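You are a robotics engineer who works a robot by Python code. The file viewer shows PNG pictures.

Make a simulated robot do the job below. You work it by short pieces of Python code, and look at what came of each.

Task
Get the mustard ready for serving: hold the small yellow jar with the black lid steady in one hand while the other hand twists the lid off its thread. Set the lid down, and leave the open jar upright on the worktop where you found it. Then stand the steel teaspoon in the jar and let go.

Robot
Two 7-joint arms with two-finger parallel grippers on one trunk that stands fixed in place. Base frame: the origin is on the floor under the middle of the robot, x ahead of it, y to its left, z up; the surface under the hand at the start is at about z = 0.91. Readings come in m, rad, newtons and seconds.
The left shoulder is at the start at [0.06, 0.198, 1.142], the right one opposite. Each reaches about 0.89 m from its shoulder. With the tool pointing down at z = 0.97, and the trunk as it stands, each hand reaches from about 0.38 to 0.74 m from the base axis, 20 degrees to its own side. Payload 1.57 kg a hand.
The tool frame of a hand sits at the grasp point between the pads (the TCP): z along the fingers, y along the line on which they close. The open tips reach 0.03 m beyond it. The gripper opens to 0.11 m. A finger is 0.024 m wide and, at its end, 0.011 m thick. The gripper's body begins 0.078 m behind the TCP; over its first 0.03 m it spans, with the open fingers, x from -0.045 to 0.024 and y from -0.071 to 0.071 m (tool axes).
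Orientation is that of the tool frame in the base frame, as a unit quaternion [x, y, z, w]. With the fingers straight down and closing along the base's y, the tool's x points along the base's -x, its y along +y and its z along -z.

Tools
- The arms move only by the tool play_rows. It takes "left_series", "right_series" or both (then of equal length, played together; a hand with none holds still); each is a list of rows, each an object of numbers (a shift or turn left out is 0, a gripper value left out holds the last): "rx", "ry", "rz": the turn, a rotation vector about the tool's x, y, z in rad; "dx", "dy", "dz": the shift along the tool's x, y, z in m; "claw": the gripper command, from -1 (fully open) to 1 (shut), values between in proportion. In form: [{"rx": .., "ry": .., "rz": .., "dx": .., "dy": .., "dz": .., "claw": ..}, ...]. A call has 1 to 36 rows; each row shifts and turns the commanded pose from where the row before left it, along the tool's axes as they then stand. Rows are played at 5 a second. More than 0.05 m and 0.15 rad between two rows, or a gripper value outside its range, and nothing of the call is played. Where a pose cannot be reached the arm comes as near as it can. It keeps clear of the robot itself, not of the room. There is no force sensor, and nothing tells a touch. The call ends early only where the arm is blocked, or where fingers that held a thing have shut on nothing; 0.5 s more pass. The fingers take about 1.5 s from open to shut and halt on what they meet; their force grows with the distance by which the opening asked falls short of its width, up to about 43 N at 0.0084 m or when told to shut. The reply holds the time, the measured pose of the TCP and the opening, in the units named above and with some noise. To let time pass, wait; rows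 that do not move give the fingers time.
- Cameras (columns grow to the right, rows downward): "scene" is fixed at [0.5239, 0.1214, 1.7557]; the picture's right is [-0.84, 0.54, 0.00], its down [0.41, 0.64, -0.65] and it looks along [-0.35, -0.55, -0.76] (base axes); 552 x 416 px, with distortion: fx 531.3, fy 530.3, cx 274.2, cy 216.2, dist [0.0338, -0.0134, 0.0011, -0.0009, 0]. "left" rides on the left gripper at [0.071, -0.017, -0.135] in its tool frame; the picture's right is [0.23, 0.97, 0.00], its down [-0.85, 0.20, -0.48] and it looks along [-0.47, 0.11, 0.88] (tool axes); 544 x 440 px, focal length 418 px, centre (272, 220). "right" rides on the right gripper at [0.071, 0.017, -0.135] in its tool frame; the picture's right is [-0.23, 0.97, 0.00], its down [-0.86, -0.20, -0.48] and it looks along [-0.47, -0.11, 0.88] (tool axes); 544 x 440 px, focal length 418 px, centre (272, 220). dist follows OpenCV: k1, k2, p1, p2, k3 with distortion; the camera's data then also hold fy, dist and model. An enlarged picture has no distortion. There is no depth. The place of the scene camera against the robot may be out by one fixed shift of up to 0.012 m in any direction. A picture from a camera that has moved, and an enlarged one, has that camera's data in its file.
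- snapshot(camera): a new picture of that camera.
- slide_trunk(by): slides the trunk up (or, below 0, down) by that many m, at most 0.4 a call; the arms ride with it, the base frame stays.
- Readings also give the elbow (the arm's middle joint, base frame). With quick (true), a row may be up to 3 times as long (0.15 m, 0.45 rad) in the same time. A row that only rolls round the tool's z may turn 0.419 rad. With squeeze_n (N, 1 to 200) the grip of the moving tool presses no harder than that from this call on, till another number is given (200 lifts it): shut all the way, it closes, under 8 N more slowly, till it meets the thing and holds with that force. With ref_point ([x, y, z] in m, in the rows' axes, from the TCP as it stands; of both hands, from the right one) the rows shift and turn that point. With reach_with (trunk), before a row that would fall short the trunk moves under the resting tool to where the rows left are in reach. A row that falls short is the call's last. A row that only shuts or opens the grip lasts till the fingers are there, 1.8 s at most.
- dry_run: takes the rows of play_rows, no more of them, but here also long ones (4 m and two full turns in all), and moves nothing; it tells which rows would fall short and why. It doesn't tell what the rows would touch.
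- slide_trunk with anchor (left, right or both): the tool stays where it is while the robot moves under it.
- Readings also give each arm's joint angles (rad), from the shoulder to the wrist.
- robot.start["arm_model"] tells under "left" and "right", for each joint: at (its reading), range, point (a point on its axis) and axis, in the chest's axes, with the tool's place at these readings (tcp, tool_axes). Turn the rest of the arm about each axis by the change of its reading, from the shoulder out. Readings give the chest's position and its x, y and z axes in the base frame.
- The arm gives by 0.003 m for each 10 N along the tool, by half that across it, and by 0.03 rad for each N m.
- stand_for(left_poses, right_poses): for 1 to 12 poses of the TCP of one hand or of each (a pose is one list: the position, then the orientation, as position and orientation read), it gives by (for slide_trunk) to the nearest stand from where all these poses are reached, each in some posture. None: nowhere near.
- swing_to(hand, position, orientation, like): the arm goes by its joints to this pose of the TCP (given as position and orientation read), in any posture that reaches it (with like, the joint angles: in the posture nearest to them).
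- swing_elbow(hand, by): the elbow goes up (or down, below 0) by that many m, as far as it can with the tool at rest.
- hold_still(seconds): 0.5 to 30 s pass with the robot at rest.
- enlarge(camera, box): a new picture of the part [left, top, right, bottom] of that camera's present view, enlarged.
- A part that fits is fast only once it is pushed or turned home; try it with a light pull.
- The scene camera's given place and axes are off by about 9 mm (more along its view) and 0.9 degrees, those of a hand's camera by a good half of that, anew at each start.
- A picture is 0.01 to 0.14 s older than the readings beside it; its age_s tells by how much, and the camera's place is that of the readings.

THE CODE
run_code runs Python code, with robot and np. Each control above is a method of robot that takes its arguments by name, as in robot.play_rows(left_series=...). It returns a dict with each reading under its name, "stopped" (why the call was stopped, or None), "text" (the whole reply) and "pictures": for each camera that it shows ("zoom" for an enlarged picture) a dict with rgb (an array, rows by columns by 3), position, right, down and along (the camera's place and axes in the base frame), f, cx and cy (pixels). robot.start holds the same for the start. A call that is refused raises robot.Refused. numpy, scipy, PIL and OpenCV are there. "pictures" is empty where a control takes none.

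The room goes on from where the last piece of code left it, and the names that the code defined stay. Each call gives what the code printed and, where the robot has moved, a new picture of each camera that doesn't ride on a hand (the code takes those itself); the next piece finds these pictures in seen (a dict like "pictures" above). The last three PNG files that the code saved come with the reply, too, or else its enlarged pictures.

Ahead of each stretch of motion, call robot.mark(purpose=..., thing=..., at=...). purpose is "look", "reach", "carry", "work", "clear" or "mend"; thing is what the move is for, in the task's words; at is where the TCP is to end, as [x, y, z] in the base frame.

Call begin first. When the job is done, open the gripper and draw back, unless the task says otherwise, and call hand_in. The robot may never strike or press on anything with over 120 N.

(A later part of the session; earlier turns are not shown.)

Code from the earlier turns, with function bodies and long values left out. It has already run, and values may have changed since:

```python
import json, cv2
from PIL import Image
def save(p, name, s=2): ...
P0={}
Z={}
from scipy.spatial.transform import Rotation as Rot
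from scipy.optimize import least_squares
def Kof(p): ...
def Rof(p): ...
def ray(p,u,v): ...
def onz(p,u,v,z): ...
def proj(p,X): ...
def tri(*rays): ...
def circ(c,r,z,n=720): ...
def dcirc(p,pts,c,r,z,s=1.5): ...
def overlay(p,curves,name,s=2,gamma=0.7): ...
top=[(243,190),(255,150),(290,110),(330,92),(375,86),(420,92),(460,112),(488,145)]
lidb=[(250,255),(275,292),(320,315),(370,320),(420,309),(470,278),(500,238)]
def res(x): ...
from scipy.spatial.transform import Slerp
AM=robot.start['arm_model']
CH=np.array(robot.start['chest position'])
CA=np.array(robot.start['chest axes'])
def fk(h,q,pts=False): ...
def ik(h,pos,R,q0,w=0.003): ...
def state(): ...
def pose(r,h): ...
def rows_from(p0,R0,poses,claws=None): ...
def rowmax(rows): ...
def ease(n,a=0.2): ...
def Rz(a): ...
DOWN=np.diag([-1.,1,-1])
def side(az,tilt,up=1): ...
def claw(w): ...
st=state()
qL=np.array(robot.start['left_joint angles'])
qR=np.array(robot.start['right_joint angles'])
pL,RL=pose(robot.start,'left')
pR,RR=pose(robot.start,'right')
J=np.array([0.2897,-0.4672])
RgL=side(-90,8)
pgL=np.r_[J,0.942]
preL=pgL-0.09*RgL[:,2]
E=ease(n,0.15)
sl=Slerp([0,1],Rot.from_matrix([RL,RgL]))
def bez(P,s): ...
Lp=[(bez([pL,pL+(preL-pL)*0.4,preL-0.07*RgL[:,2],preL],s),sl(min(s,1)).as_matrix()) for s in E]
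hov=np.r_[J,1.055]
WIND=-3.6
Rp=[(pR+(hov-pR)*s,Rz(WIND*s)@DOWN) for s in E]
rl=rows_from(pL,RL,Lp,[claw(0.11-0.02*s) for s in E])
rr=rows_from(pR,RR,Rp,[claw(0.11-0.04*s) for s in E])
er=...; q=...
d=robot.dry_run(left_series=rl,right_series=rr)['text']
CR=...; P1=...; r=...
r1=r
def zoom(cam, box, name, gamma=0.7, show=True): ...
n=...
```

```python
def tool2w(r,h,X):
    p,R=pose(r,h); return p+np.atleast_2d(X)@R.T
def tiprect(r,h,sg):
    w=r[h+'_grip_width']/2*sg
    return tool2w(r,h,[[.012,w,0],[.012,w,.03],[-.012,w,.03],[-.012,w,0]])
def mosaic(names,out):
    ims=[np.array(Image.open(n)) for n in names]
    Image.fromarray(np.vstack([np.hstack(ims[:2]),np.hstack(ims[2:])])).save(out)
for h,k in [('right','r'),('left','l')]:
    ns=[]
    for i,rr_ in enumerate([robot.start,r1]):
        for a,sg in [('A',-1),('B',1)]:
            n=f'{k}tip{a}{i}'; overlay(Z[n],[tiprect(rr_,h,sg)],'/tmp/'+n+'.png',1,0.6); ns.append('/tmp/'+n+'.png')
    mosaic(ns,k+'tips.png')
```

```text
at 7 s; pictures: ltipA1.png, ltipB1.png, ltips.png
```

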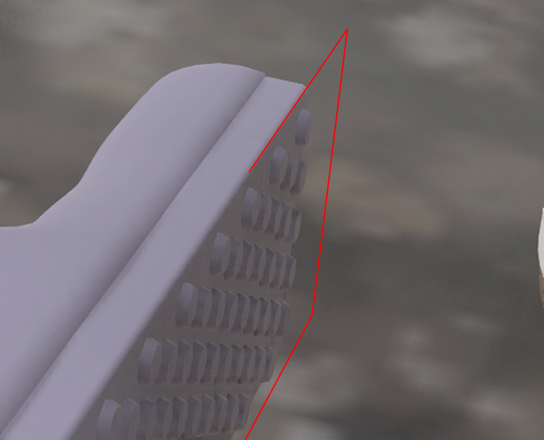

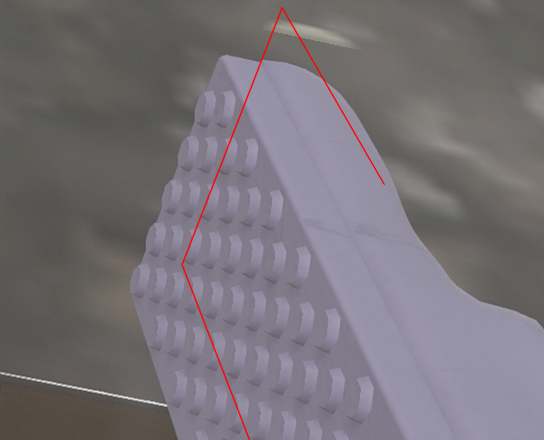

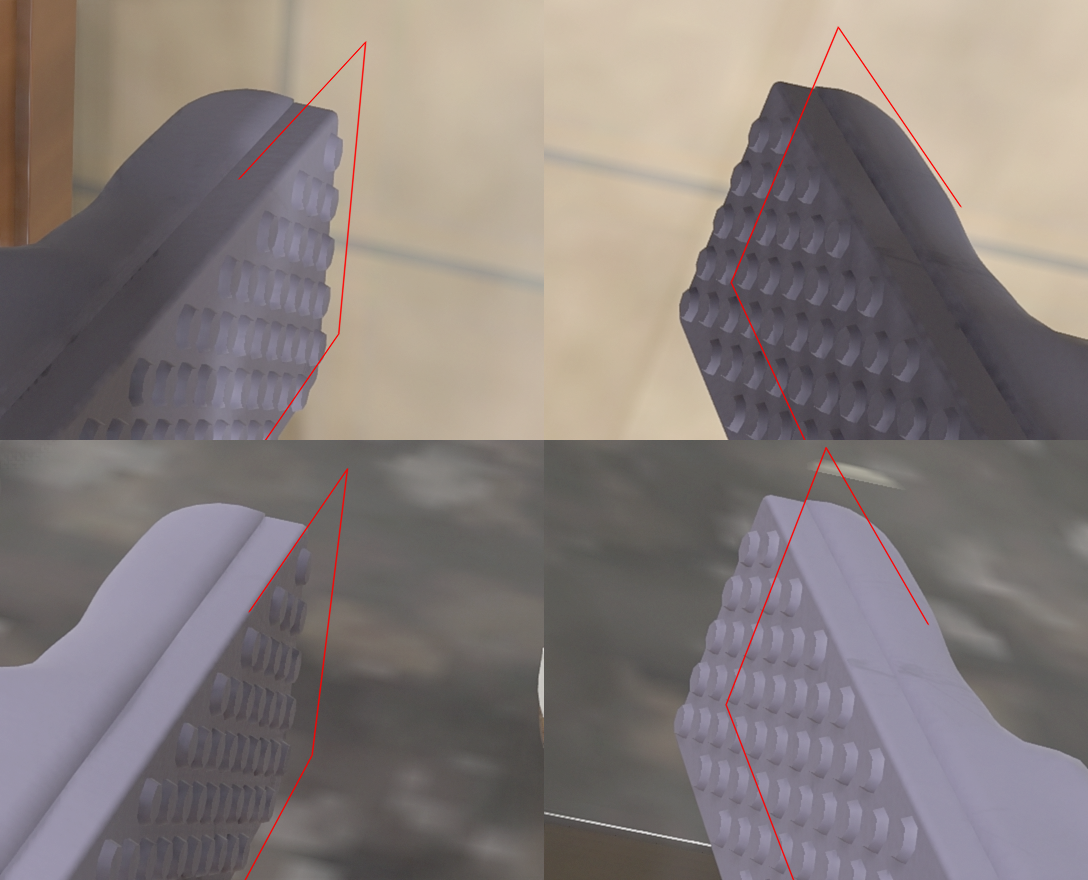

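View /workdir/runs/start0/rtips.png

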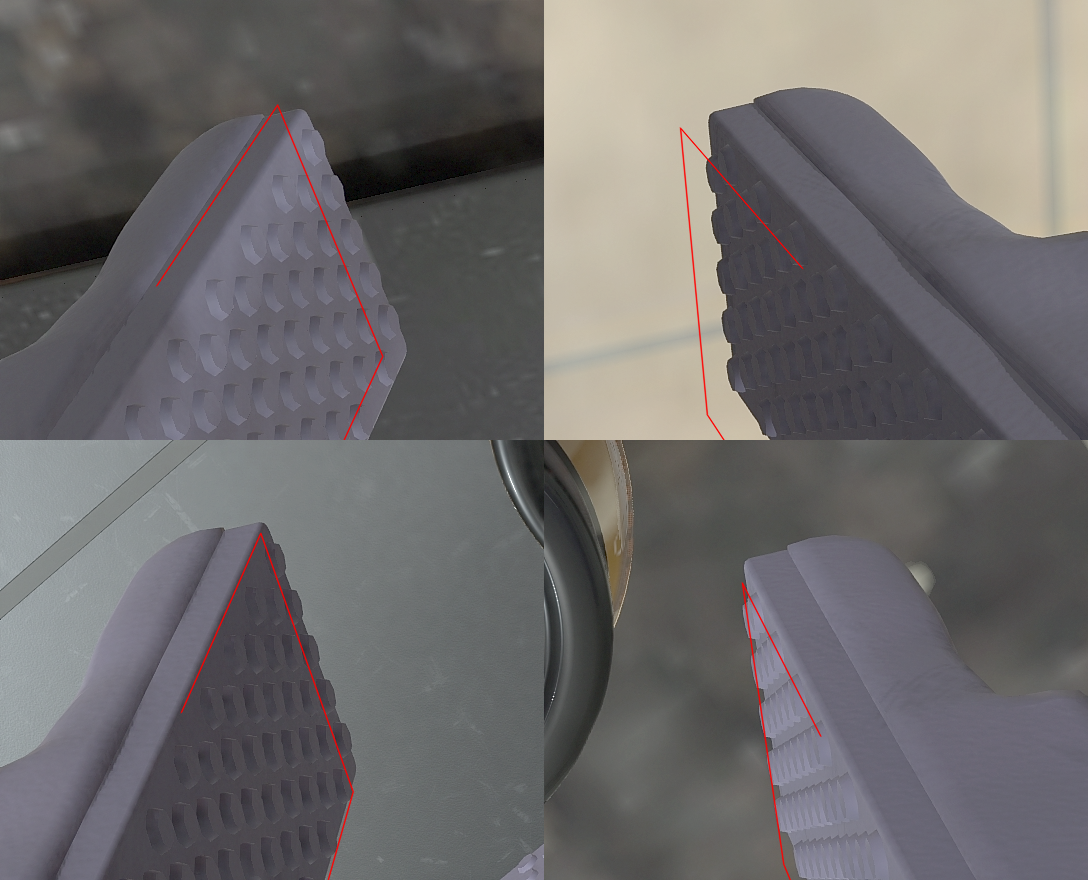

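```python
zoom('scene',[205,180,265,228],'sspots1',show=False)
for n in ['rspots1','lspots1','sspots1','sfing1']: overlay(Z[n],[],'/tmp/'+n+'.png',1,0.8)
mosaic(['/tmp/'+n+'.png' for n in ['rspots1','lspots1','sspots1','sfing1']],'m1.png')
overlay(Z['rlf1'],[],'m2.png',2,0.7)
def blobs(p,th=120,box=None,amin=3):
    g=cv2.cvtColor(np.array(p['rgb']).astype(np.uint8),cv2.COLOR_RGB2GRAY)
    n,l,s,c=cv2.connectedComponentsWithStats((g>th).astype(np.uint8))
    out=[]
    for i in range(1,n):
        X=onz(p,c[i][0]+.5,c[i][1]+.5,.91)
        if s[i,4]>=amin and 0.1<X[0]<0.28 and -0.65<X[1]<-0.49: out.append((np.round(c[i]+.5,1),s[i,4],X[:2]))
    return out
for n,p,th,am in [('r0',P0['right'],80,3),('rspots1',Z['rspots1'],110,30),('lspots1',Z['lspots1'],85,30),('sspots1',Z['sspots1'],130,30)]:
    print(n)
    for b in blobs(p,th,amin=am): print('  ',b)
```

```text
Traceback (most recent call last):
  File "code9", line 4, in <module>
    mosaic(['/tmp/'+n+'.png' for n in ['rspots1','lspots1','sspots1','sfing1']],'m1.png')
    ~~~~~~^^^^^^^^^^^^^^^^^^^^^^^^^^^^^^^^^^^^^^^^^^^^^^^^^^^^^^^^^^^^^^^^^^^^^^^^^^^^^^^
  File "code8", line 9, in mosaic
    Image.fromarray(np.vstack([np.hstack(ims[:2]),np.hstack(ims[2:])])).save(out)
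                    ~~~~~~~~~^^^^^^^^^^^^^^^^^^^^^^^^^^^^^^^^^^^^^^^^^
ValueError: all the input array dimensions except for the concatenation axis must match exactly, but along dimension 1, the array at index 0 has size 1088 and the array at index 1 has size 1104
at 7 s; pictures: lspots1.png, sspots1.png, sfing1.png
```

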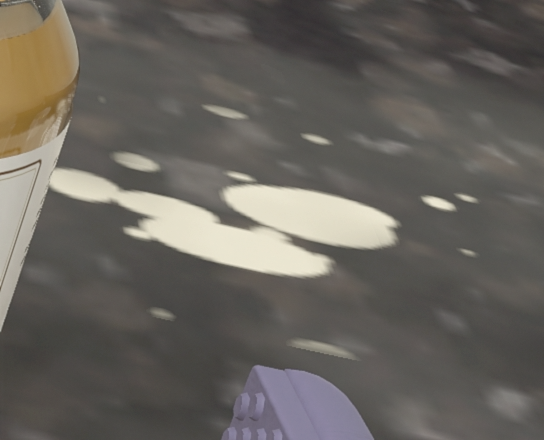

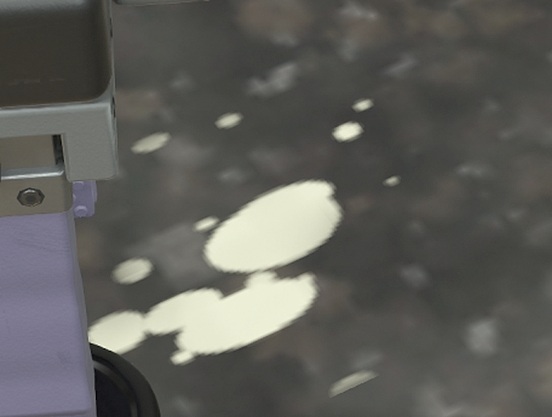

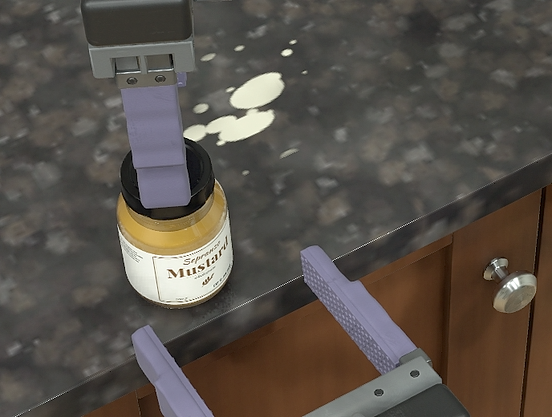

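```python
overlay(Z['rlf1'],[],'m2.png',2,0.7)
overlay(Z['rspots1'],[],'m3.png',1,0.7)
def blobs(p,th=120,box=None,amin=3):
    g=cv2.cvtColor(np.array(p['rgb']).astype(np.uint8),cv2.COLOR_RGB2GRAY)
    n,l,s,c=cv2.connectedComponentsWithStats((g>th).astype(np.uint8))
    out=[]
    for i in range(1,n):
        X=onz(p,c[i][0]+.5,c[i][1]+.5,.91)
        if s[i,4]>=amin and 0.1<X[0]<0.28 and -0.65<X[1]<-0.49: out.append((np.round(c[i]+.5,1),s[i,4],X[:2]))
    return out
for n,p,th,am in [('r0',P0['right'],80,3),('rspots1',Z['rspots1'],110,30),('lspots1',Z['lspots1'],125,30),('sspots1',Z['sspots1'],130,30)]:
    print(n)
    for b in blobs(p,th,amin=am): print('  ',b)
```

```text
r0
   (array([94.2,  2.2]), np.int32(20), array([ 0.2013, -0.6042]))
   (array([164.2,  15.6]), np.int32(573), array([ 0.2251, -0.5483]))
   (array([205.5,   2.5]), np.int32(3), array([ 0.2235, -0.5096]))
   (array([141.8,  18.6]), np.int32(60), array([ 0.2228, -0.5684]))
   (array([169. ,  51.4]), np.int32(35), array([ 0.254 , -0.5542]))
rspots1
   (array([119.4,  59.9]), np.int32(855), array([ 0.2538, -0.5578]))
   (array([489.2, 118.8]), np.int32(686), array([ 0.1994, -0.6074]))
   (array([240.4, 268.7]), np.int32(35594), array([ 0.203 , -0.5566]))
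   (array([264. , 142.2]), np.int32(1129), array([ 0.2227, -0.5719]))
   (array([516.2, 209.7]), np.int32(322), array([ 0.1793, -0.6045]))
   (array([336.5, 215.6]), np.int32(325), array([ 0.2007, -0.5765]))
   (array([475.1, 353.6]), np.int32(621), array([ 0.1558, -0.586 ]))
   (array([517.4, 363.9]), np.int32(160), array([ 0.1481, -0.5919]))
   (array([386.1, 415.3]), np.int32(34), array([ 0.1546, -0.5657]))
lspots1
   (array([67.4, 31. ]), np.int32(538), array([ 0.2357, -0.6258]))
   (array([ 61.8, 104.6]), np.int32(31), array([ 0.24  , -0.5846]))
   (array([226.1, 112.7]), np.int32(198), array([ 0.2028, -0.6001]))
   (array([209.3, 220. ]), np.int32(20248), array([ 0.2143, -0.5468]))
   (array([ 32.6, 133. ]), np.int32(54), array([ 0.2471, -0.5677]))
   (array([316.6, 139.3]), np.int32(109), array([ 0.1832, -0.597 ]))
   (array([137.5, 162.4]), np.int32(439), array([ 0.2262, -0.5651]))
   (array([ 13.4, 209.1]), np.int32(2244), array([ 0.2527, -0.5335]))
   (array([240. , 176.4]), np.int32(132), array([ 0.2046, -0.5694]))
   (array([467. , 198.3]), np.int32(72), array([ 0.1529, -0.5842]))
   (array([438.6, 203.2]), np.int32(262), array([ 0.1606, -0.5784]))
   (array([322.6, 347.2]), np.int32(166), array([ 0.1998, -0.5077]))
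sspots1
   (array([363. , 105.1]), np.int32(79), array([ 0.1484, -0.5878]))
   (array([ 27.5, 110.7]), np.int32(98), array([ 0.2207, -0.6315]))
   (array([229. , 120.6]), np.int32(136), array([ 0.1796, -0.6013]))
   (array([347.4, 131.5]), np.int32(323), array([ 0.1563, -0.582 ]))
   (array([152. , 143.7]), np.int32(253), array([ 0.1997, -0.6047]))
   (array([ 32.7, 175.8]), np.int32(170), array([ 0.23 , -0.611]))
   (array([240. , 278.4]), np.int32(18560), array([ 0.2032, -0.5537]))
   (array([205.6, 224.2]), np.int32(150), array([ 0.2016, -0.5738]))
   (array([134.1, 270.5]), np.int32(504), array([ 0.2238, -0.5698]))
   (array([351. , 380.5]), np.int32(114), array([ 0.1967, -0.5111]))
at 7 s; pictures: m2.png, m3.png
```

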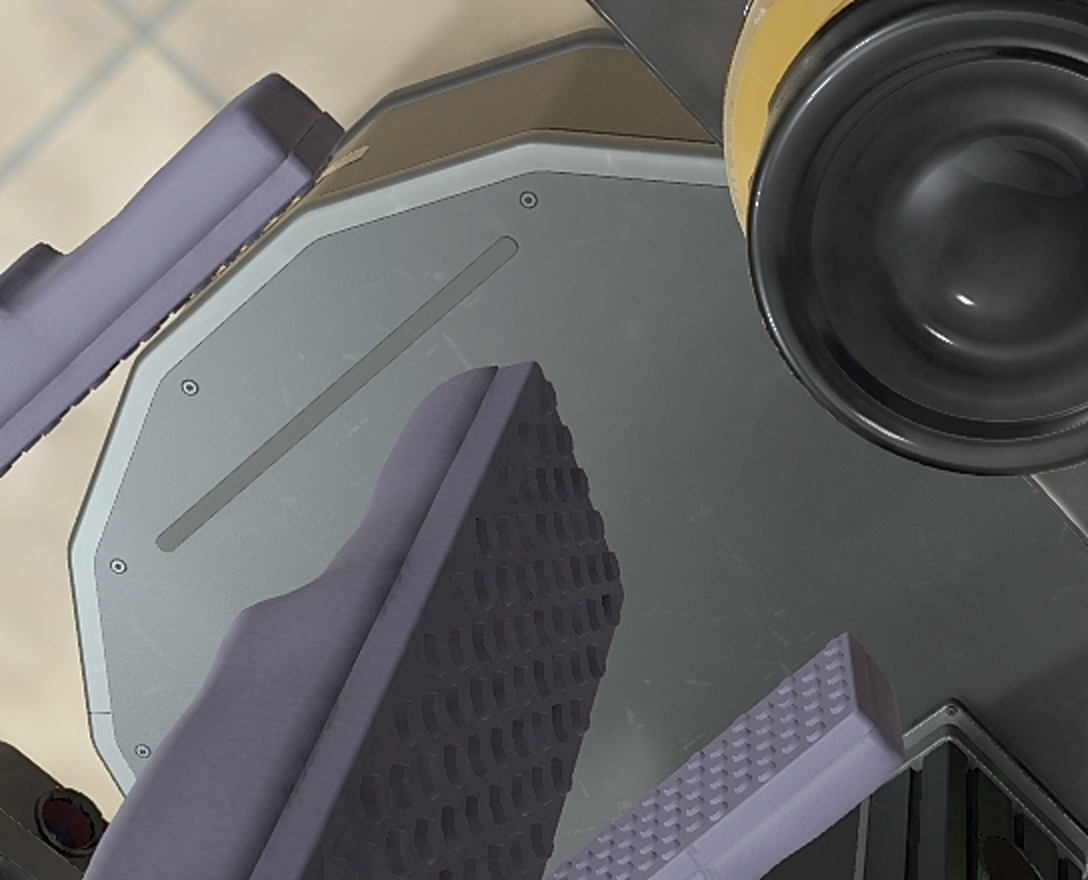

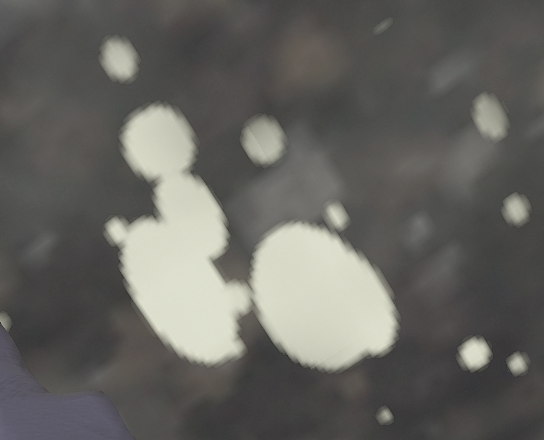

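```python
def orth(M):
    U,_,V=np.linalg.svd(M);return U@V
def camnom(h,p):
    s=1 if h=='right' else -1
    al=np.array([-0.4655,-0.1077*s,0.8785]);ri=np.array([-0.2262*s,0.974,0]);M=orth(np.array([ri,np.cross(al,ri),al]))
    q=dict(p);q.update(position=np.array([0.071,0.017*s,-0.135]),right=M[0],down=M[1],along=M[2]);return q
def corr(p,e,n=None):
    M=orth(Rof(p)); q=dict(p); pos=np.array(p['position'])+M.T@e[:3]; M=Rot.from_rotvec(e[3:6]).as_matrix()@M
    if n is not None: pos=pos+n[:3]; M=M@Rot.from_rotvec(n[3:]).as_matrix()
    q.update(position=pos,right=M[0],down=M[1],along=M[2]);return q
own=[('right','rtipA0',-.055,1,(303,109)),('right','rtipA0',-.055,-1,(407,350)),('right','rtipB0',.055,1,(165,113)),
     ('right','rtipA1',-.035,1,(264,82)),('right','rtipA1',-.035,-1,(356,328)),('right','rtipB1',.035,1,(200,119)),
     ('left','ltipA0',-.055,1,(337,111)),('left','ltipB0',.055,1,(232,81)),('left','ltipB0',.055,-1,(136,320)),
     ('left','ltipA1',-.0448,1,(306,85)),('left','ltipB1',.0448,1,(222,55)),('left','ltipB1',.0448,-1,(132,297))]
Z['r0']=P0['right'];Z['s0']=P0['scene'];Z['l1']=P1['left'];Z['r1']=P1['right']
VIEW={'r0':('right','R0'),'rjar':('right','R0'),'rspots1':('right','R1'),'rjar1':('right','R1'),'rlf1':('right','R1'),'r1':('right','R1'),'lspots1':('left','L1'),'ljar1':('left','L1'),'l1':('left','L1'),'lsp1':('left','L1'),'sspots1':('scene',None),'jar':('scene',None),'s0':('scene',None),'sp':('scene',None),'sfing1':('scene',None)}
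spots={'a':[('r0',141.8,18.6),('rspots1',264,142.2),('lspots1',137.5,162.4),('sspots1',134.1,270.5)],
 'b':[('r0',169,51.4),('rspots1',119.4,59.9)],
 'c':[('rspots1',489.2,118.8),('lspots1',226.1,112.7),('sspots1',152,143.7)],
 'd':[('rspots1',516.2,209.7),('lspots1',316.6,139.3),('sspots1',229,120.6)],
 'e':[('rspots1',475.1,353.6),('lspots1',438.6,203.2),('sspots1',347.4,131.5)],
 'f':[('rspots1',517.4,363.9),('lspots1',467,198.3),('sspots1',363,105.1)],
 'g':[('lspots1',322.6,347.2),('sspots1',351,380.5)]}
free={'T':[('s0',130.7,255),('r0',233.3,217.5),('l1',81,71.5)],'send':[('sp',662/1.5,203/1.5),('lsp1',468,299)]}
circs=[('rjar1','top',[(241,560),(250,655),(290,745),(370,815),(450,846),(540,855),(640,834),(730,783),(800,690),(830,590)],2),
 ('rjar','top',[(177,400),(187,470),(230,550),(300,598),(380,614),(460,598),(530,545),(572,470)],1.5),
 ('jar','top',top,1.5),('jar','lb',lidb,1.5),
 ('ljar1','top',[(404,72),(440,50),(500,47),(580,57),(660,77),(740,109),(790,143),(808,175)],2),
 ('ljar1','lb',[(381,184),(400,211),(450,243),(520,275),(600,297),(680,306),(750,302),(787,275)],2)]
edgepts=[('r0',607/2,0),('r0',712/2,585/2),('jar',440/1.5,622/1.5),('jar',826/1.5,437/1.5),('rjar1',2/2,241/2),('rjar1',205/2,467/2),('l1',1,369/2),('l1',250,466/2),('l1',358,507/2)]
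cross=[('rlf1','left',r1,-1,1,(316/2,180/2)),('rlf1','left',r1,1,1,(856/2,708/2)),('rlf1','left',r1,1,-1,(846/2,632/2)),('rlf1','left',r1,-1,-1,(345/2,131/2))]
V={'scene':(np.zeros(6),[.005,.005,.008,.009,.009,.009]),'left':(np.zeros(6),[.003]*3+[.005]*3),'right':(np.zeros(6),[.003]*3+[.005]*3),
 'tab':([.91],[.004]),'J':(J,[.05,.05]),'top':([.024,.997],[.01,.02]),'lb':([.0245,.985],[.01,.02]),'tip':([.011,.0005,.03],[.001,.001,.001]),'edge':([-.426,0],[.02,.02])}
for k in ['R0','R1','L1']: V[k]=(np.zeros(6),[.0007]*3+[.0015]*3)
V['xn']=(np.zeros(3),[.001]*3)
for k,o in spots.items(): V['s'+k]=(onz(Z[o[0][0]],o[0][1],o[0][2],.91)[:2],[.1,.1])
for k,o in free.items(): V['f'+k]=(tri(*[ray(Z[a],u,v) for a,u,v in o])[0],[.1]*3)
def unpack(x):
    D={};i=0
    for k,(m,s) in V.items(): D[k]=np.array(m)+x[i:i+len(m)]*np.array(s);i+=len(m)
    return D
def cv(n,D):
    c,k=VIEW[n];return corr(Z[n],D[c],D[k] if k else None)
def resid(x):
    D=unpack(x);R=[x];C={n:cv(n,D) for n in VIEW};t=D['tip']
    for h,n,y,sx,uv in own: R.append((proj(corr(camnom(h,Z[n]),D[h]),[t[0]*sx,y+np.sign(y)*t[1],t[2]])[0]-uv)/4)
    for k,o in spots.items():
        for n,u,v in o: R.append((proj(C[n],np.r_[D['s'+k],D['tab']])[0]-[u,v])/max(.6,Z[n]['f']*.0008))
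    for k,o in free.items():
        for n,u,v in o: R.append((proj(C[n],D['f'+k])[0]-[u,v])/max(1,Z[n]['f']*.0015))
    for n,k,pts,s in circs: R.append(dcirc(C[n],pts,D['J'],*D[k],s=s)/4)
    for n,u,v in edgepts:
        X=onz(C[n],u,v,D['tab'][0]-.0005);R.append([(X[1]-D['edge'][0]-D['edge'][1]*(X[0]-.3))/.001])
    for n,h,r_,sy,sx,uv in cross: R.append((proj(C[n],tool2w(r_,h,[t[0]*sx,sy*(r_[h+'_grip_width']/2+t[1]),t[2]])+D['xn'])[0]-uv)/2)
    return np.concatenate(R)
def solve():
    N=sum(len(m) for m,s in V.values());x=np.zeros(N)
    for it in range(7):
        f=resid(x);sc=np.concatenate([s for m,s in V.values()]);Jm=np.array([(resid(x+np.eye(N)[i]*2e-5/sc[i])-f)/(2e-5/sc[i]) for i in range(N)]).T
        x-=np.linalg.lstsq(Jm,f,rcond=None)[0]
    f=resid(x);sd=np.sqrt(np.diag(np.linalg.inv(Jm.T@Jm)))*sc
    print('rms',f[N:].std(),np.abs(f[N:]).max());D=unpack(x);i=0
    for k in V:
        if not(k[0]=='s' and len(k)<4): print(k,D[k],'+-',sd[i:i+len(D[k])])
        i+=len(D[k])
    return D
D=solve()
C=cv('lsp1',D)
for n,u,v,z in [('bowl bottom',275,486,.91),('tip',113,368,.921),('neck',440,424,.922),('touch',850,600,.91),('end',938,600,.915)]: print(n,onz(C,u/2,v/2,z))
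```

```text
rms 0.3602709168228713 1.1475204247511277
scene [ 0.0055  0.0034  0.0031 -0.0052  0.0036  0.0104] +- [0.0033 0.0031 0.0052 0.0029 0.0031 0.0048]
left [ 0.0036 -0.0033 -0.005   0.0055  0.0013 -0.0009] +- [0.0005 0.0006 0.0012 0.003  0.0026 0.0021]
right [-0.0008 -0.0002 -0.0013  0.0029  0.0062 -0.009 ] +- [0.0005 0.0006 0.0012 0.0028 0.0024 0.0019]
tab [0.9104] +- [0.001]
J [ 0.2894 -0.4688] +- [0.0005 0.0005]
top [0.024  0.9983] +- [0.0002 0.0008]
lb [0.0248 0.9862] +- [0.0003 0.0008]
tip [0.0116 0.0001 0.0298] +- [0.0001 0.0003 0.0007]
edge [-0.4285 -0.0021] +- [0.0007 0.004 ]
R0 [ 0.0002 -0.0002 -0.0001  0.0004  0.0002  0.0002] +- [0.0006 0.0006 0.0007 0.0014 0.0014 0.0014]
R1 [-0.0004 -0.0003  0.      0.0001 -0.0005  0.0001] +- [0.0005 0.0005 0.0006 0.0014 0.0014 0.0014]
L1 [ 0.0002  0.0002  0.     -0.0008  0.0007  0.0001] +- [0.0005 0.0007 0.0006 0.0014 0.0014 0.0014]
xn [0.0001 0.0003 0.0002] +- [0.0005 0.0007 0.0008]
fT [ 0.4235 -0.543   0.9306] +- [0.0011 0.0014 0.0014]
fsend [ 0.0039 -0.9386  0.9137] +- [0.0032 0.006  0.0024]
bowl bottom [ 0.1076 -0.9228  0.91  ]
tip [ 0.1371 -0.9164  0.921 ]
neck [ 0.0868 -0.9283  0.922 ]
touch [ 0.0146 -0.9416  0.91  ]
end [ 0.0067 -0.9313  0.915 ]
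at 7 s; pictures: none, as the robot has not moved
```

```python
J=D['J'].copy(); J0=J.copy()
CL=(np.array([0.289,-0.3776,0.9565]),RgL); CR=(np.array([0.2889,-0.4666,1.056]),CR[1])
pgL=np.r_[J,0.942]; pgR=np.r_[J,1.0168]
E=ease(8,0.3)
Lp=[(CL[0]+(pgL-CL[0])*s,RgL) for s in E]+[(pgL,RgL)]
W2=WIND-0.3
Rp=[(CR[0]+(pgR-CR[0])*s,Rz(WIND-0.3*s)@DOWN) for s in E];Rp+=[Rp[-1]]
rl=rows_from(*CL,Lp,[claw(0.09-0.014*s) for s in E]+[1]); rr=rows_from(*CR,Rp,[claw(0.07-0.008*s) for s in E]+[None])
d=robot.dry_run(left_series=rl,right_series=rr)['text'];print(d)
def cam(c,box=None,name=None,gamma=0.7,curves=[],show=True):
    p=robot.snapshot(camera=c)['pictures'][c] if box is None else robot.enlarge(camera=c,box=[int(b) for b in box])['pictures']['zoom']
    q=corr(p,D[c])
    if name:
        Z[name]=p
        if show: overlay(q,curves,name+'.png',2,gamma)
    return q
if d.startswith('every row'):
    robot.mark(purpose='reach',thing='small yellow jar with the black lid',at=[float(v) for v in pgL])
    r=robot.play_rows(left_series=rl,right_series=rr);print(r['text'])
    CL=Lp[-1];CR=Rp[-1];r2=r
    cur=[circ(J,*D['top']),circ(J,*D['lb'])]
    cam('left',None,'l2',curves=cur);cam('right',None,'r2',curves=cur)
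```

```text
every row is in reach
t: 10.7
left_position: [0.2898, -0.4687, 0.9424]
left_orientation: [0.534, -0.532, 0.465, 0.464]
left_grip_width: 0.059
left_joint angles: [-0.705, 1.433, 0.309, 1.553, 2.375, 0.754, -0.127]
left_elbow: [0.2882, 0.0061, 1.2215]
right_position: [0.2893, -0.4672, 1.0164]
right_orientation: [0.929, -0.369, -0.001, 0.001]
right_grip_width: 0.0613
right_joint angles: [2.152, -0.485, 1.143, 2.145, 0.311, 0.92, 2.756]
right_elbow: [0.1594, -0.2101, 1.435]
left joints allow a turn about the tool's z of: [2.443, -4.538]
right joints allow a turn about the tool's z of: [0.349, -6.283]
trunk travel left (down, up): [-0.59, 0.0]
chest position: [0.0007, -0.0026, 1.1419]
chest axes: [[1.0, 0.0, -0.0012], [0.0, 1.0, 0.0015], [0.0012, -0.0015, 1.0]]
at 11 s; pictures: scene, l2.png, r2.png
```

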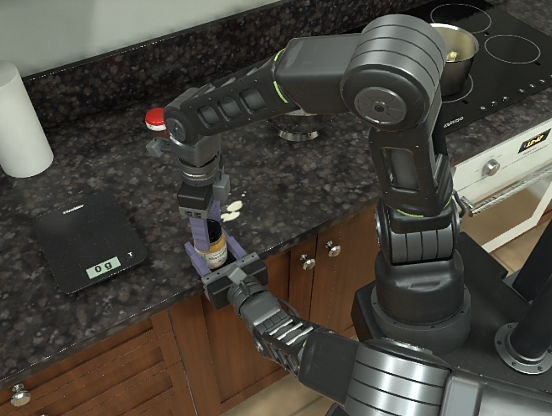

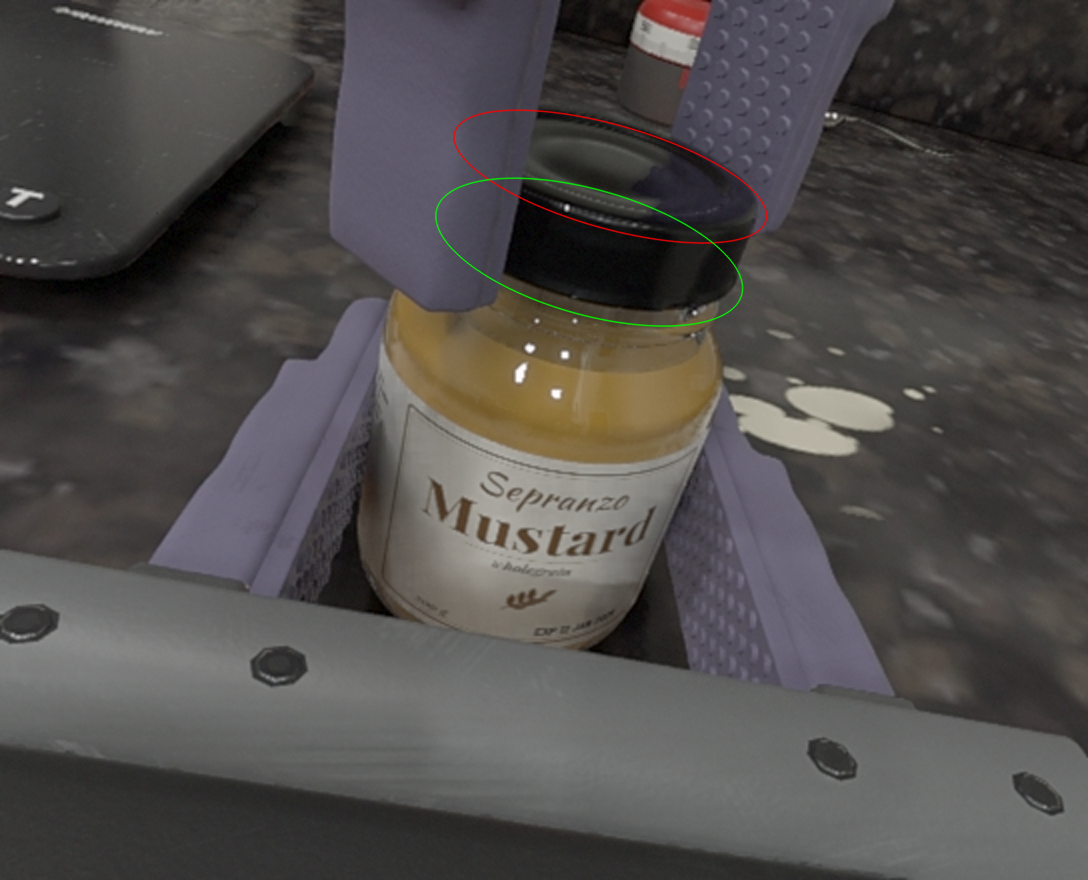

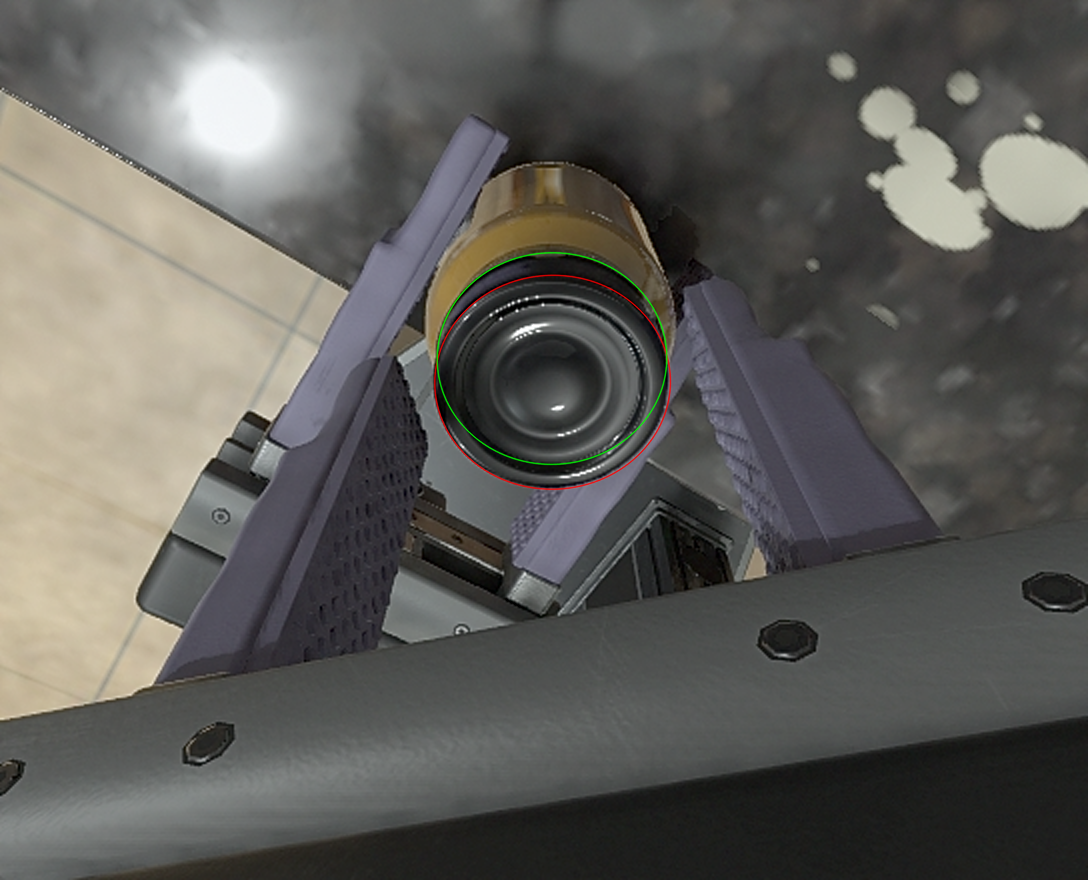

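```python
cam('right',[190,110,370,256],'rj2',show=False)
T=corr(camnom('right',Z['rj2']),D['right'])
overlay(T,[circ([0,0],.024,.0185),circ([0,0],.0248,.0305)],'a.png',2,.6)
q=cam('left',[150,20,420,238],'lj2',curves=[tiprect(r2,'right',1),tiprect(r2,'right',-1),circ(J,*D['lb'])],gamma=.55)
cam('left',[400,35,490,108],'lsp2',gamma=.5);
```

```text
at 11 s; pictures: a.png, lj2.png, lsp2.png
```

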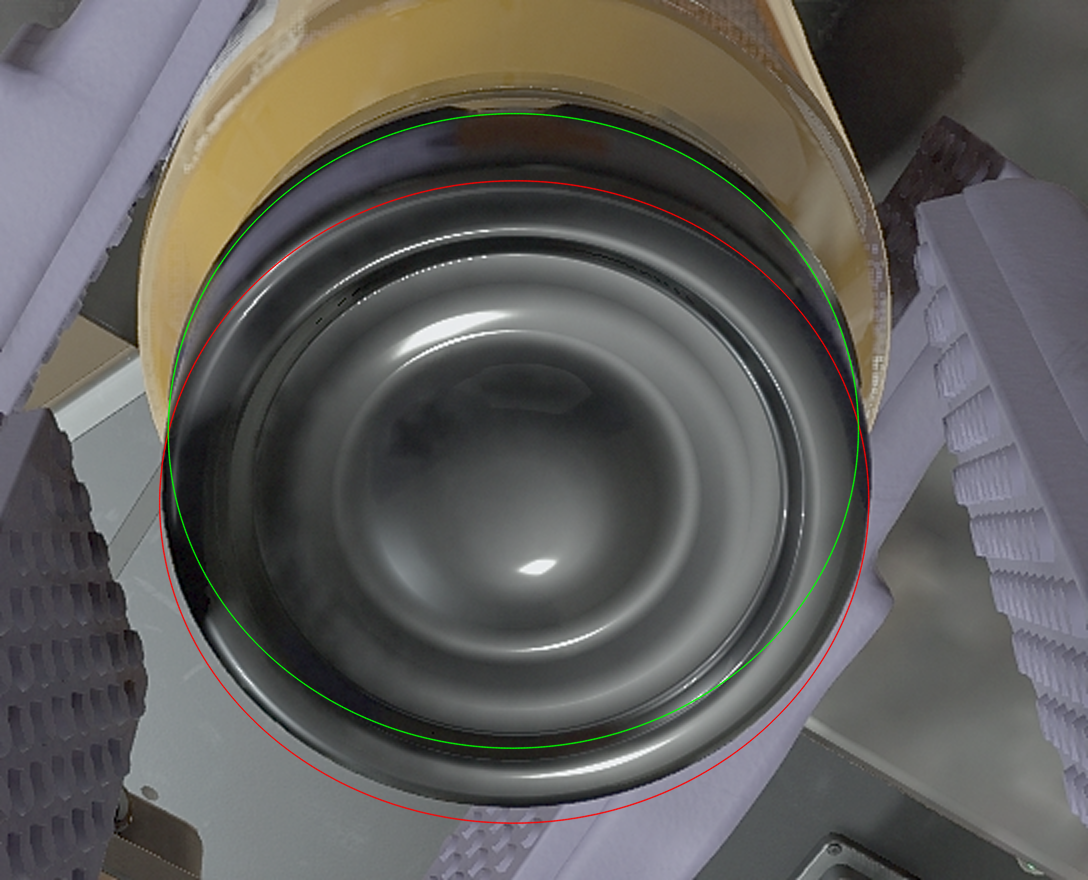

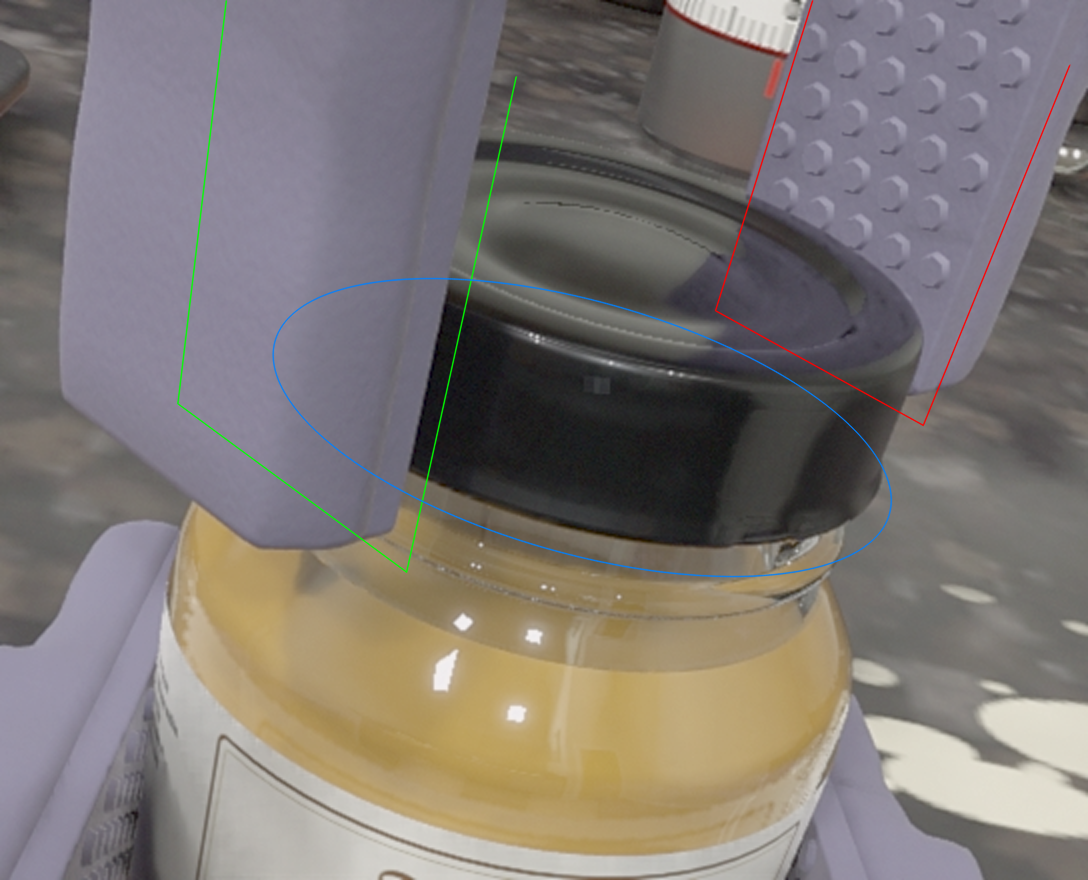

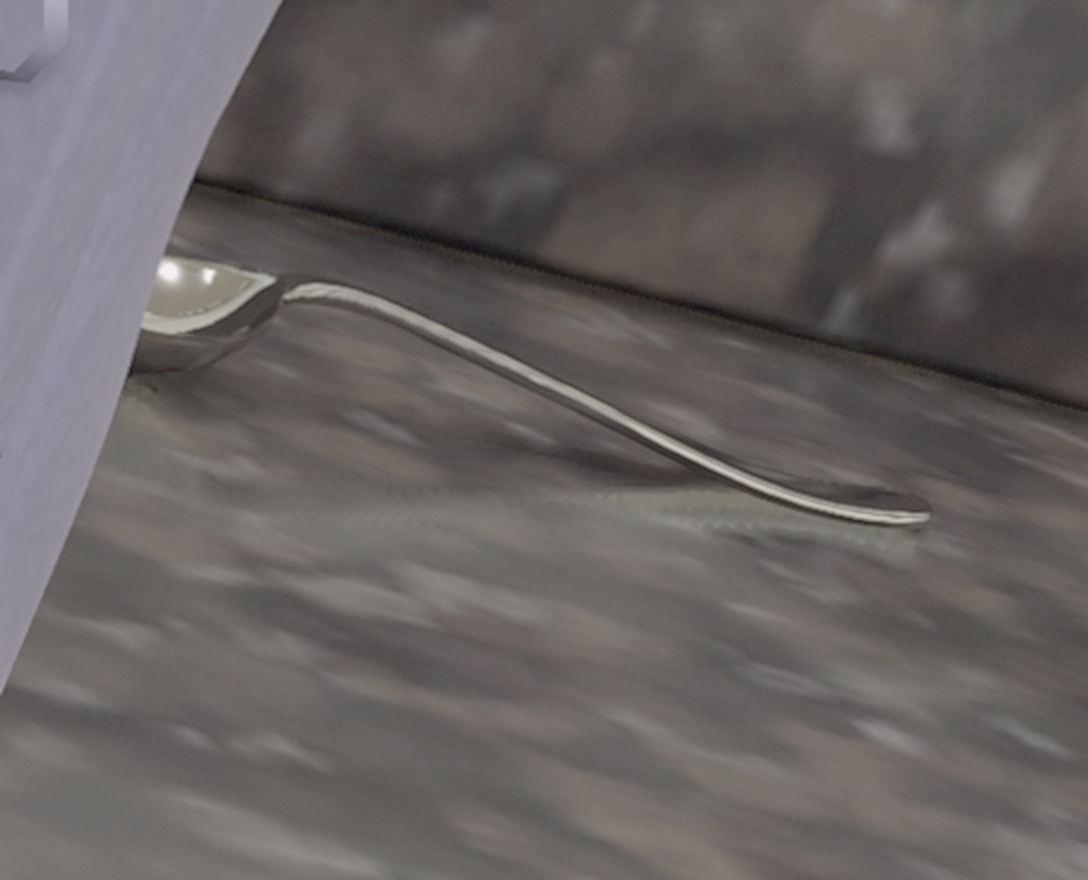

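```python
robot.mark(purpose='work',thing='black lid',at=[float(J[0]),float(J[1]),1.0185])
rows=[dict(dx=0.0008,claw=claw(0.054)),dict(claw=1),dict()]
steps=np.array([.08,.16,.24]+[.3]*8+[.18,.0816]);print(steps.sum())
rows+=[dict(rz=-float(a),dz=-float(a)*0.003/(2*np.pi)) for a in steps]
try:
    r=robot.play_rows(right_series=rows);print(r['text']);r3=r
    cam('left',[150,20,420,238],'lj3',curves=[circ(J,*D['lb'])],gamma=.55)
    cam('left',None,'l3');cam('right',[190,110,370,256],'rj3',gamma=.6)
except robot.Refused as e: print('refused',e)
```

```text
3.1415999999999995
t: 14.8
left_position: [0.2896, -0.4682, 0.9425]
left_orientation: [0.534, -0.53, 0.467, 0.465]
left_grip_width: 0.059
left_joint angles: [-0.703, 1.435, 0.309, 1.555, 2.377, 0.761, -0.131]
left_elbow: [0.2893, 0.0053, 1.2212]
right_position: [0.2894, -0.4679, 1.0191]
right_orientation: [0.367, 0.93, -0.001, 0.001]
right_grip_width: 0.0492
right_joint angles: [1.422, -0.19, 0.616, 2.145, -0.171, 0.897, 0.038]
right_elbow: [0.0765, -0.2737, 1.4424]
right joints allow a turn about the tool's z of: [3.491, -3.142]
trunk travel left (down, up): [-0.59, 0.0]
chest position: [0.0005, -0.0028, 1.1418]
chest axes: [[1.0, 0.0, -0.0009], [0.0, 1.0, 0.0017], [0.0009, -0.0017, 1.0]]
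at 15 s; pictures: scene, lj3.png, l3.png, rj3.png
```

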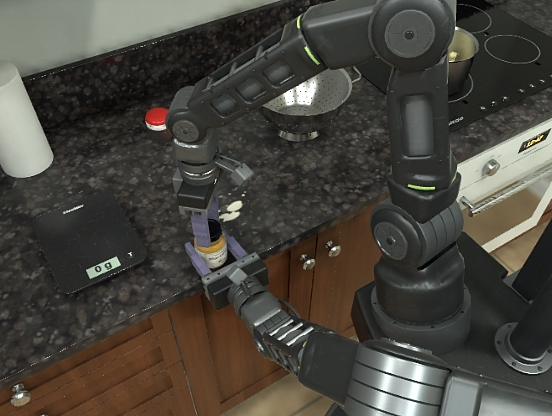

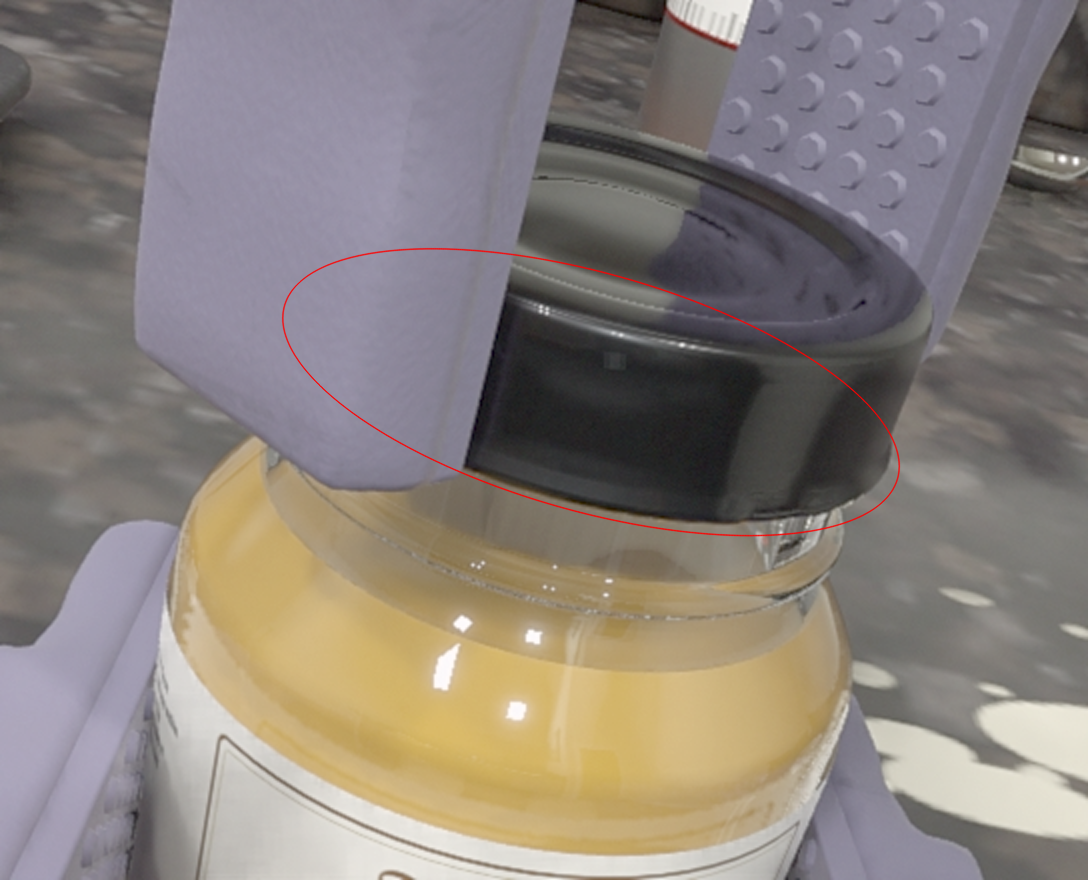

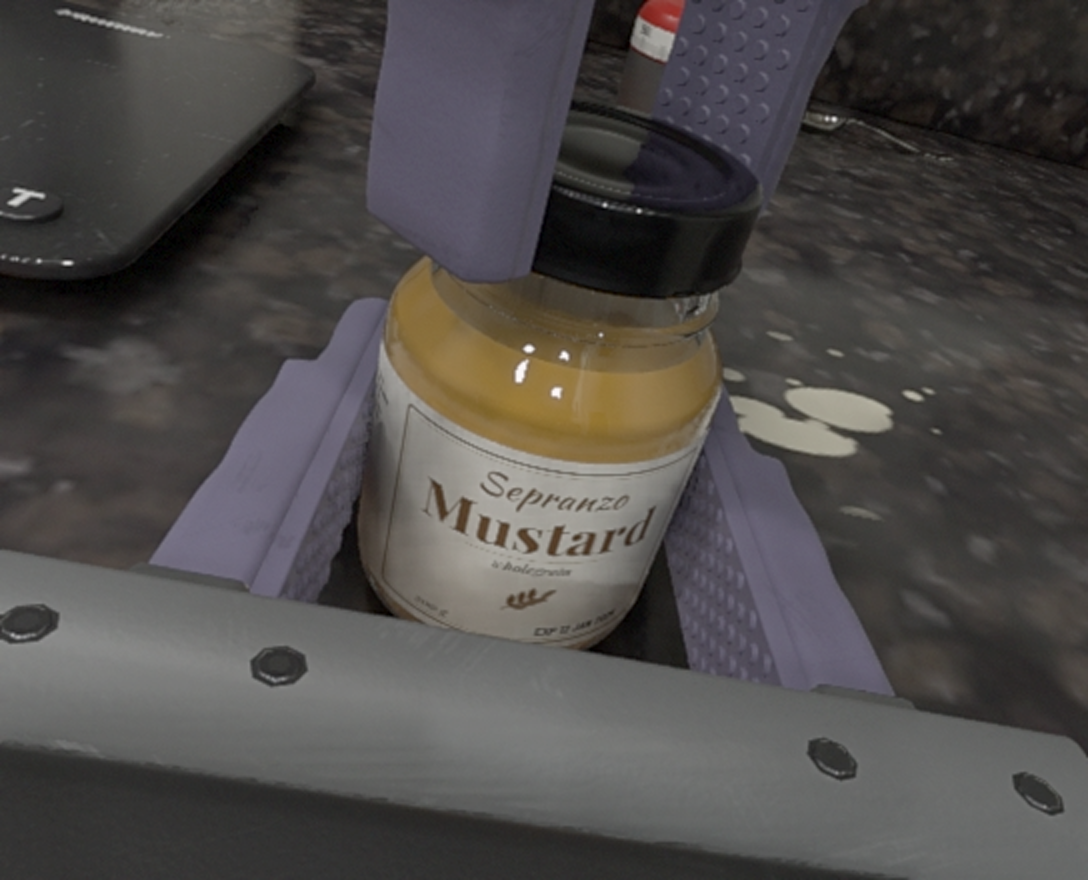

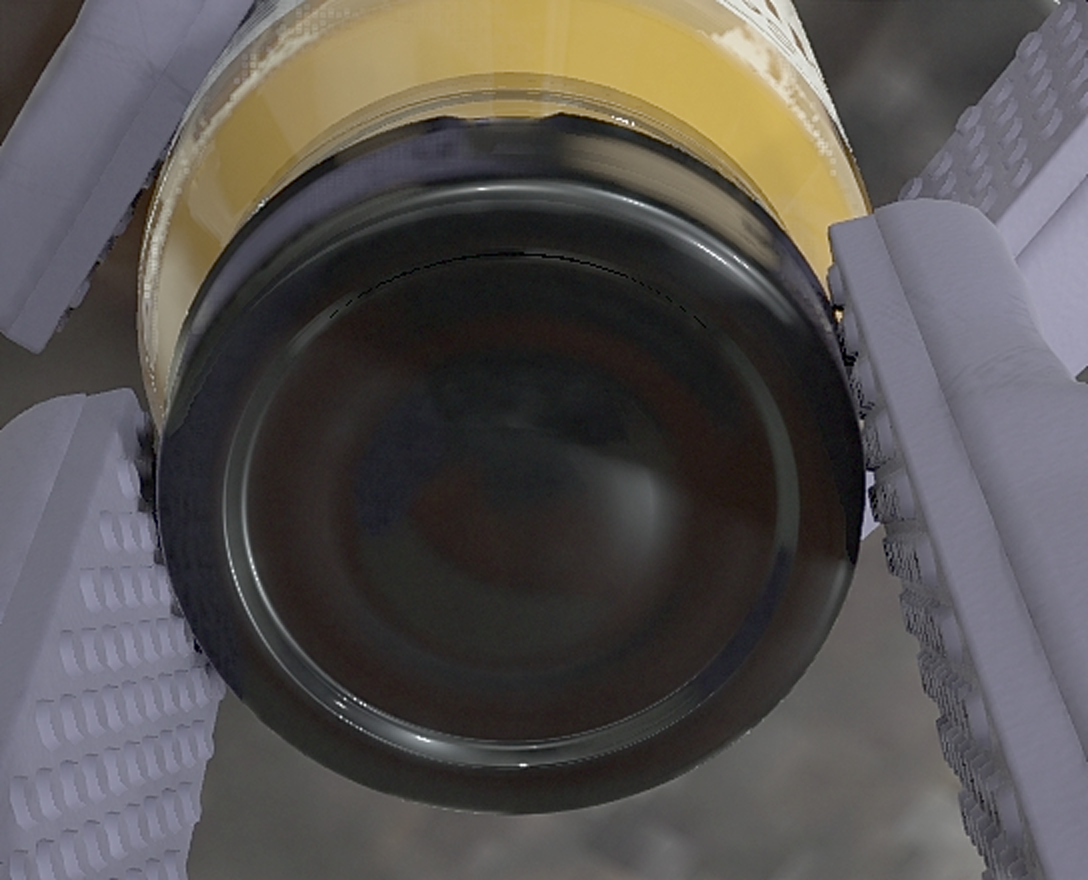

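```python
robot.mark(purpose='work',thing='black lid',at=[float(J[0]),float(J[1]),1.023])
steps=np.array([.1,.2]+[.3]*8+[.15,.05]);print(steps.sum())
rows=[dict(rz=-float(a),dz=-float(a)*0.004/(2*np.pi)) for a in steps]+[dict(dz=-0.0015),dict(dz=-0.0015)]
d=robot.dry_run(right_series=rows)['text'];print(d)
if d.startswith('every'):
    r=robot.play_rows(right_series=rows);print(r['text']);r4=r
    cam('left',[150,20,420,238],'lj4',gamma=.55)
    cam('left',None,'l4');cam('right',[190,110,370,256],'rj4',gamma=.6)
```

```text
2.8999999999999995
every row is in reach
t: 18.0
left_position: [0.2895, -0.4685, 0.9424]
left_orientation: [0.535, -0.531, 0.466, 0.463]
left_grip_width: 0.059
left_joint angles: [-0.703, 1.431, 0.309, 1.555, 2.377, 0.756, -0.127]
left_elbow: [0.2925, 0.0022, 1.2233]
right_position: [0.2909, -0.4684, 1.0241]
right_orientation: [0.878, -0.478, 0.001, 0.001]
right_grip_width: 0.0492
right_joint angles: [1.101, -0.166, 0.33, 2.135, -0.244, 0.929, -2.793]
right_elbow: [0.066, -0.285, 1.4408]
right joints allow a turn about the tool's z of: [6.283, -0.175]
trunk travel left (down, up): [-0.59, 0.0]
chest position: [0.0005, -0.0028, 1.1414]
chest axes: [[1.0, 0.0, -0.001], [0.0, 1.0, 0.0018], [0.001, -0.0018, 1.0]]
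at 18 s; pictures: scene, lj4.png, l4.png, rj4.png
```

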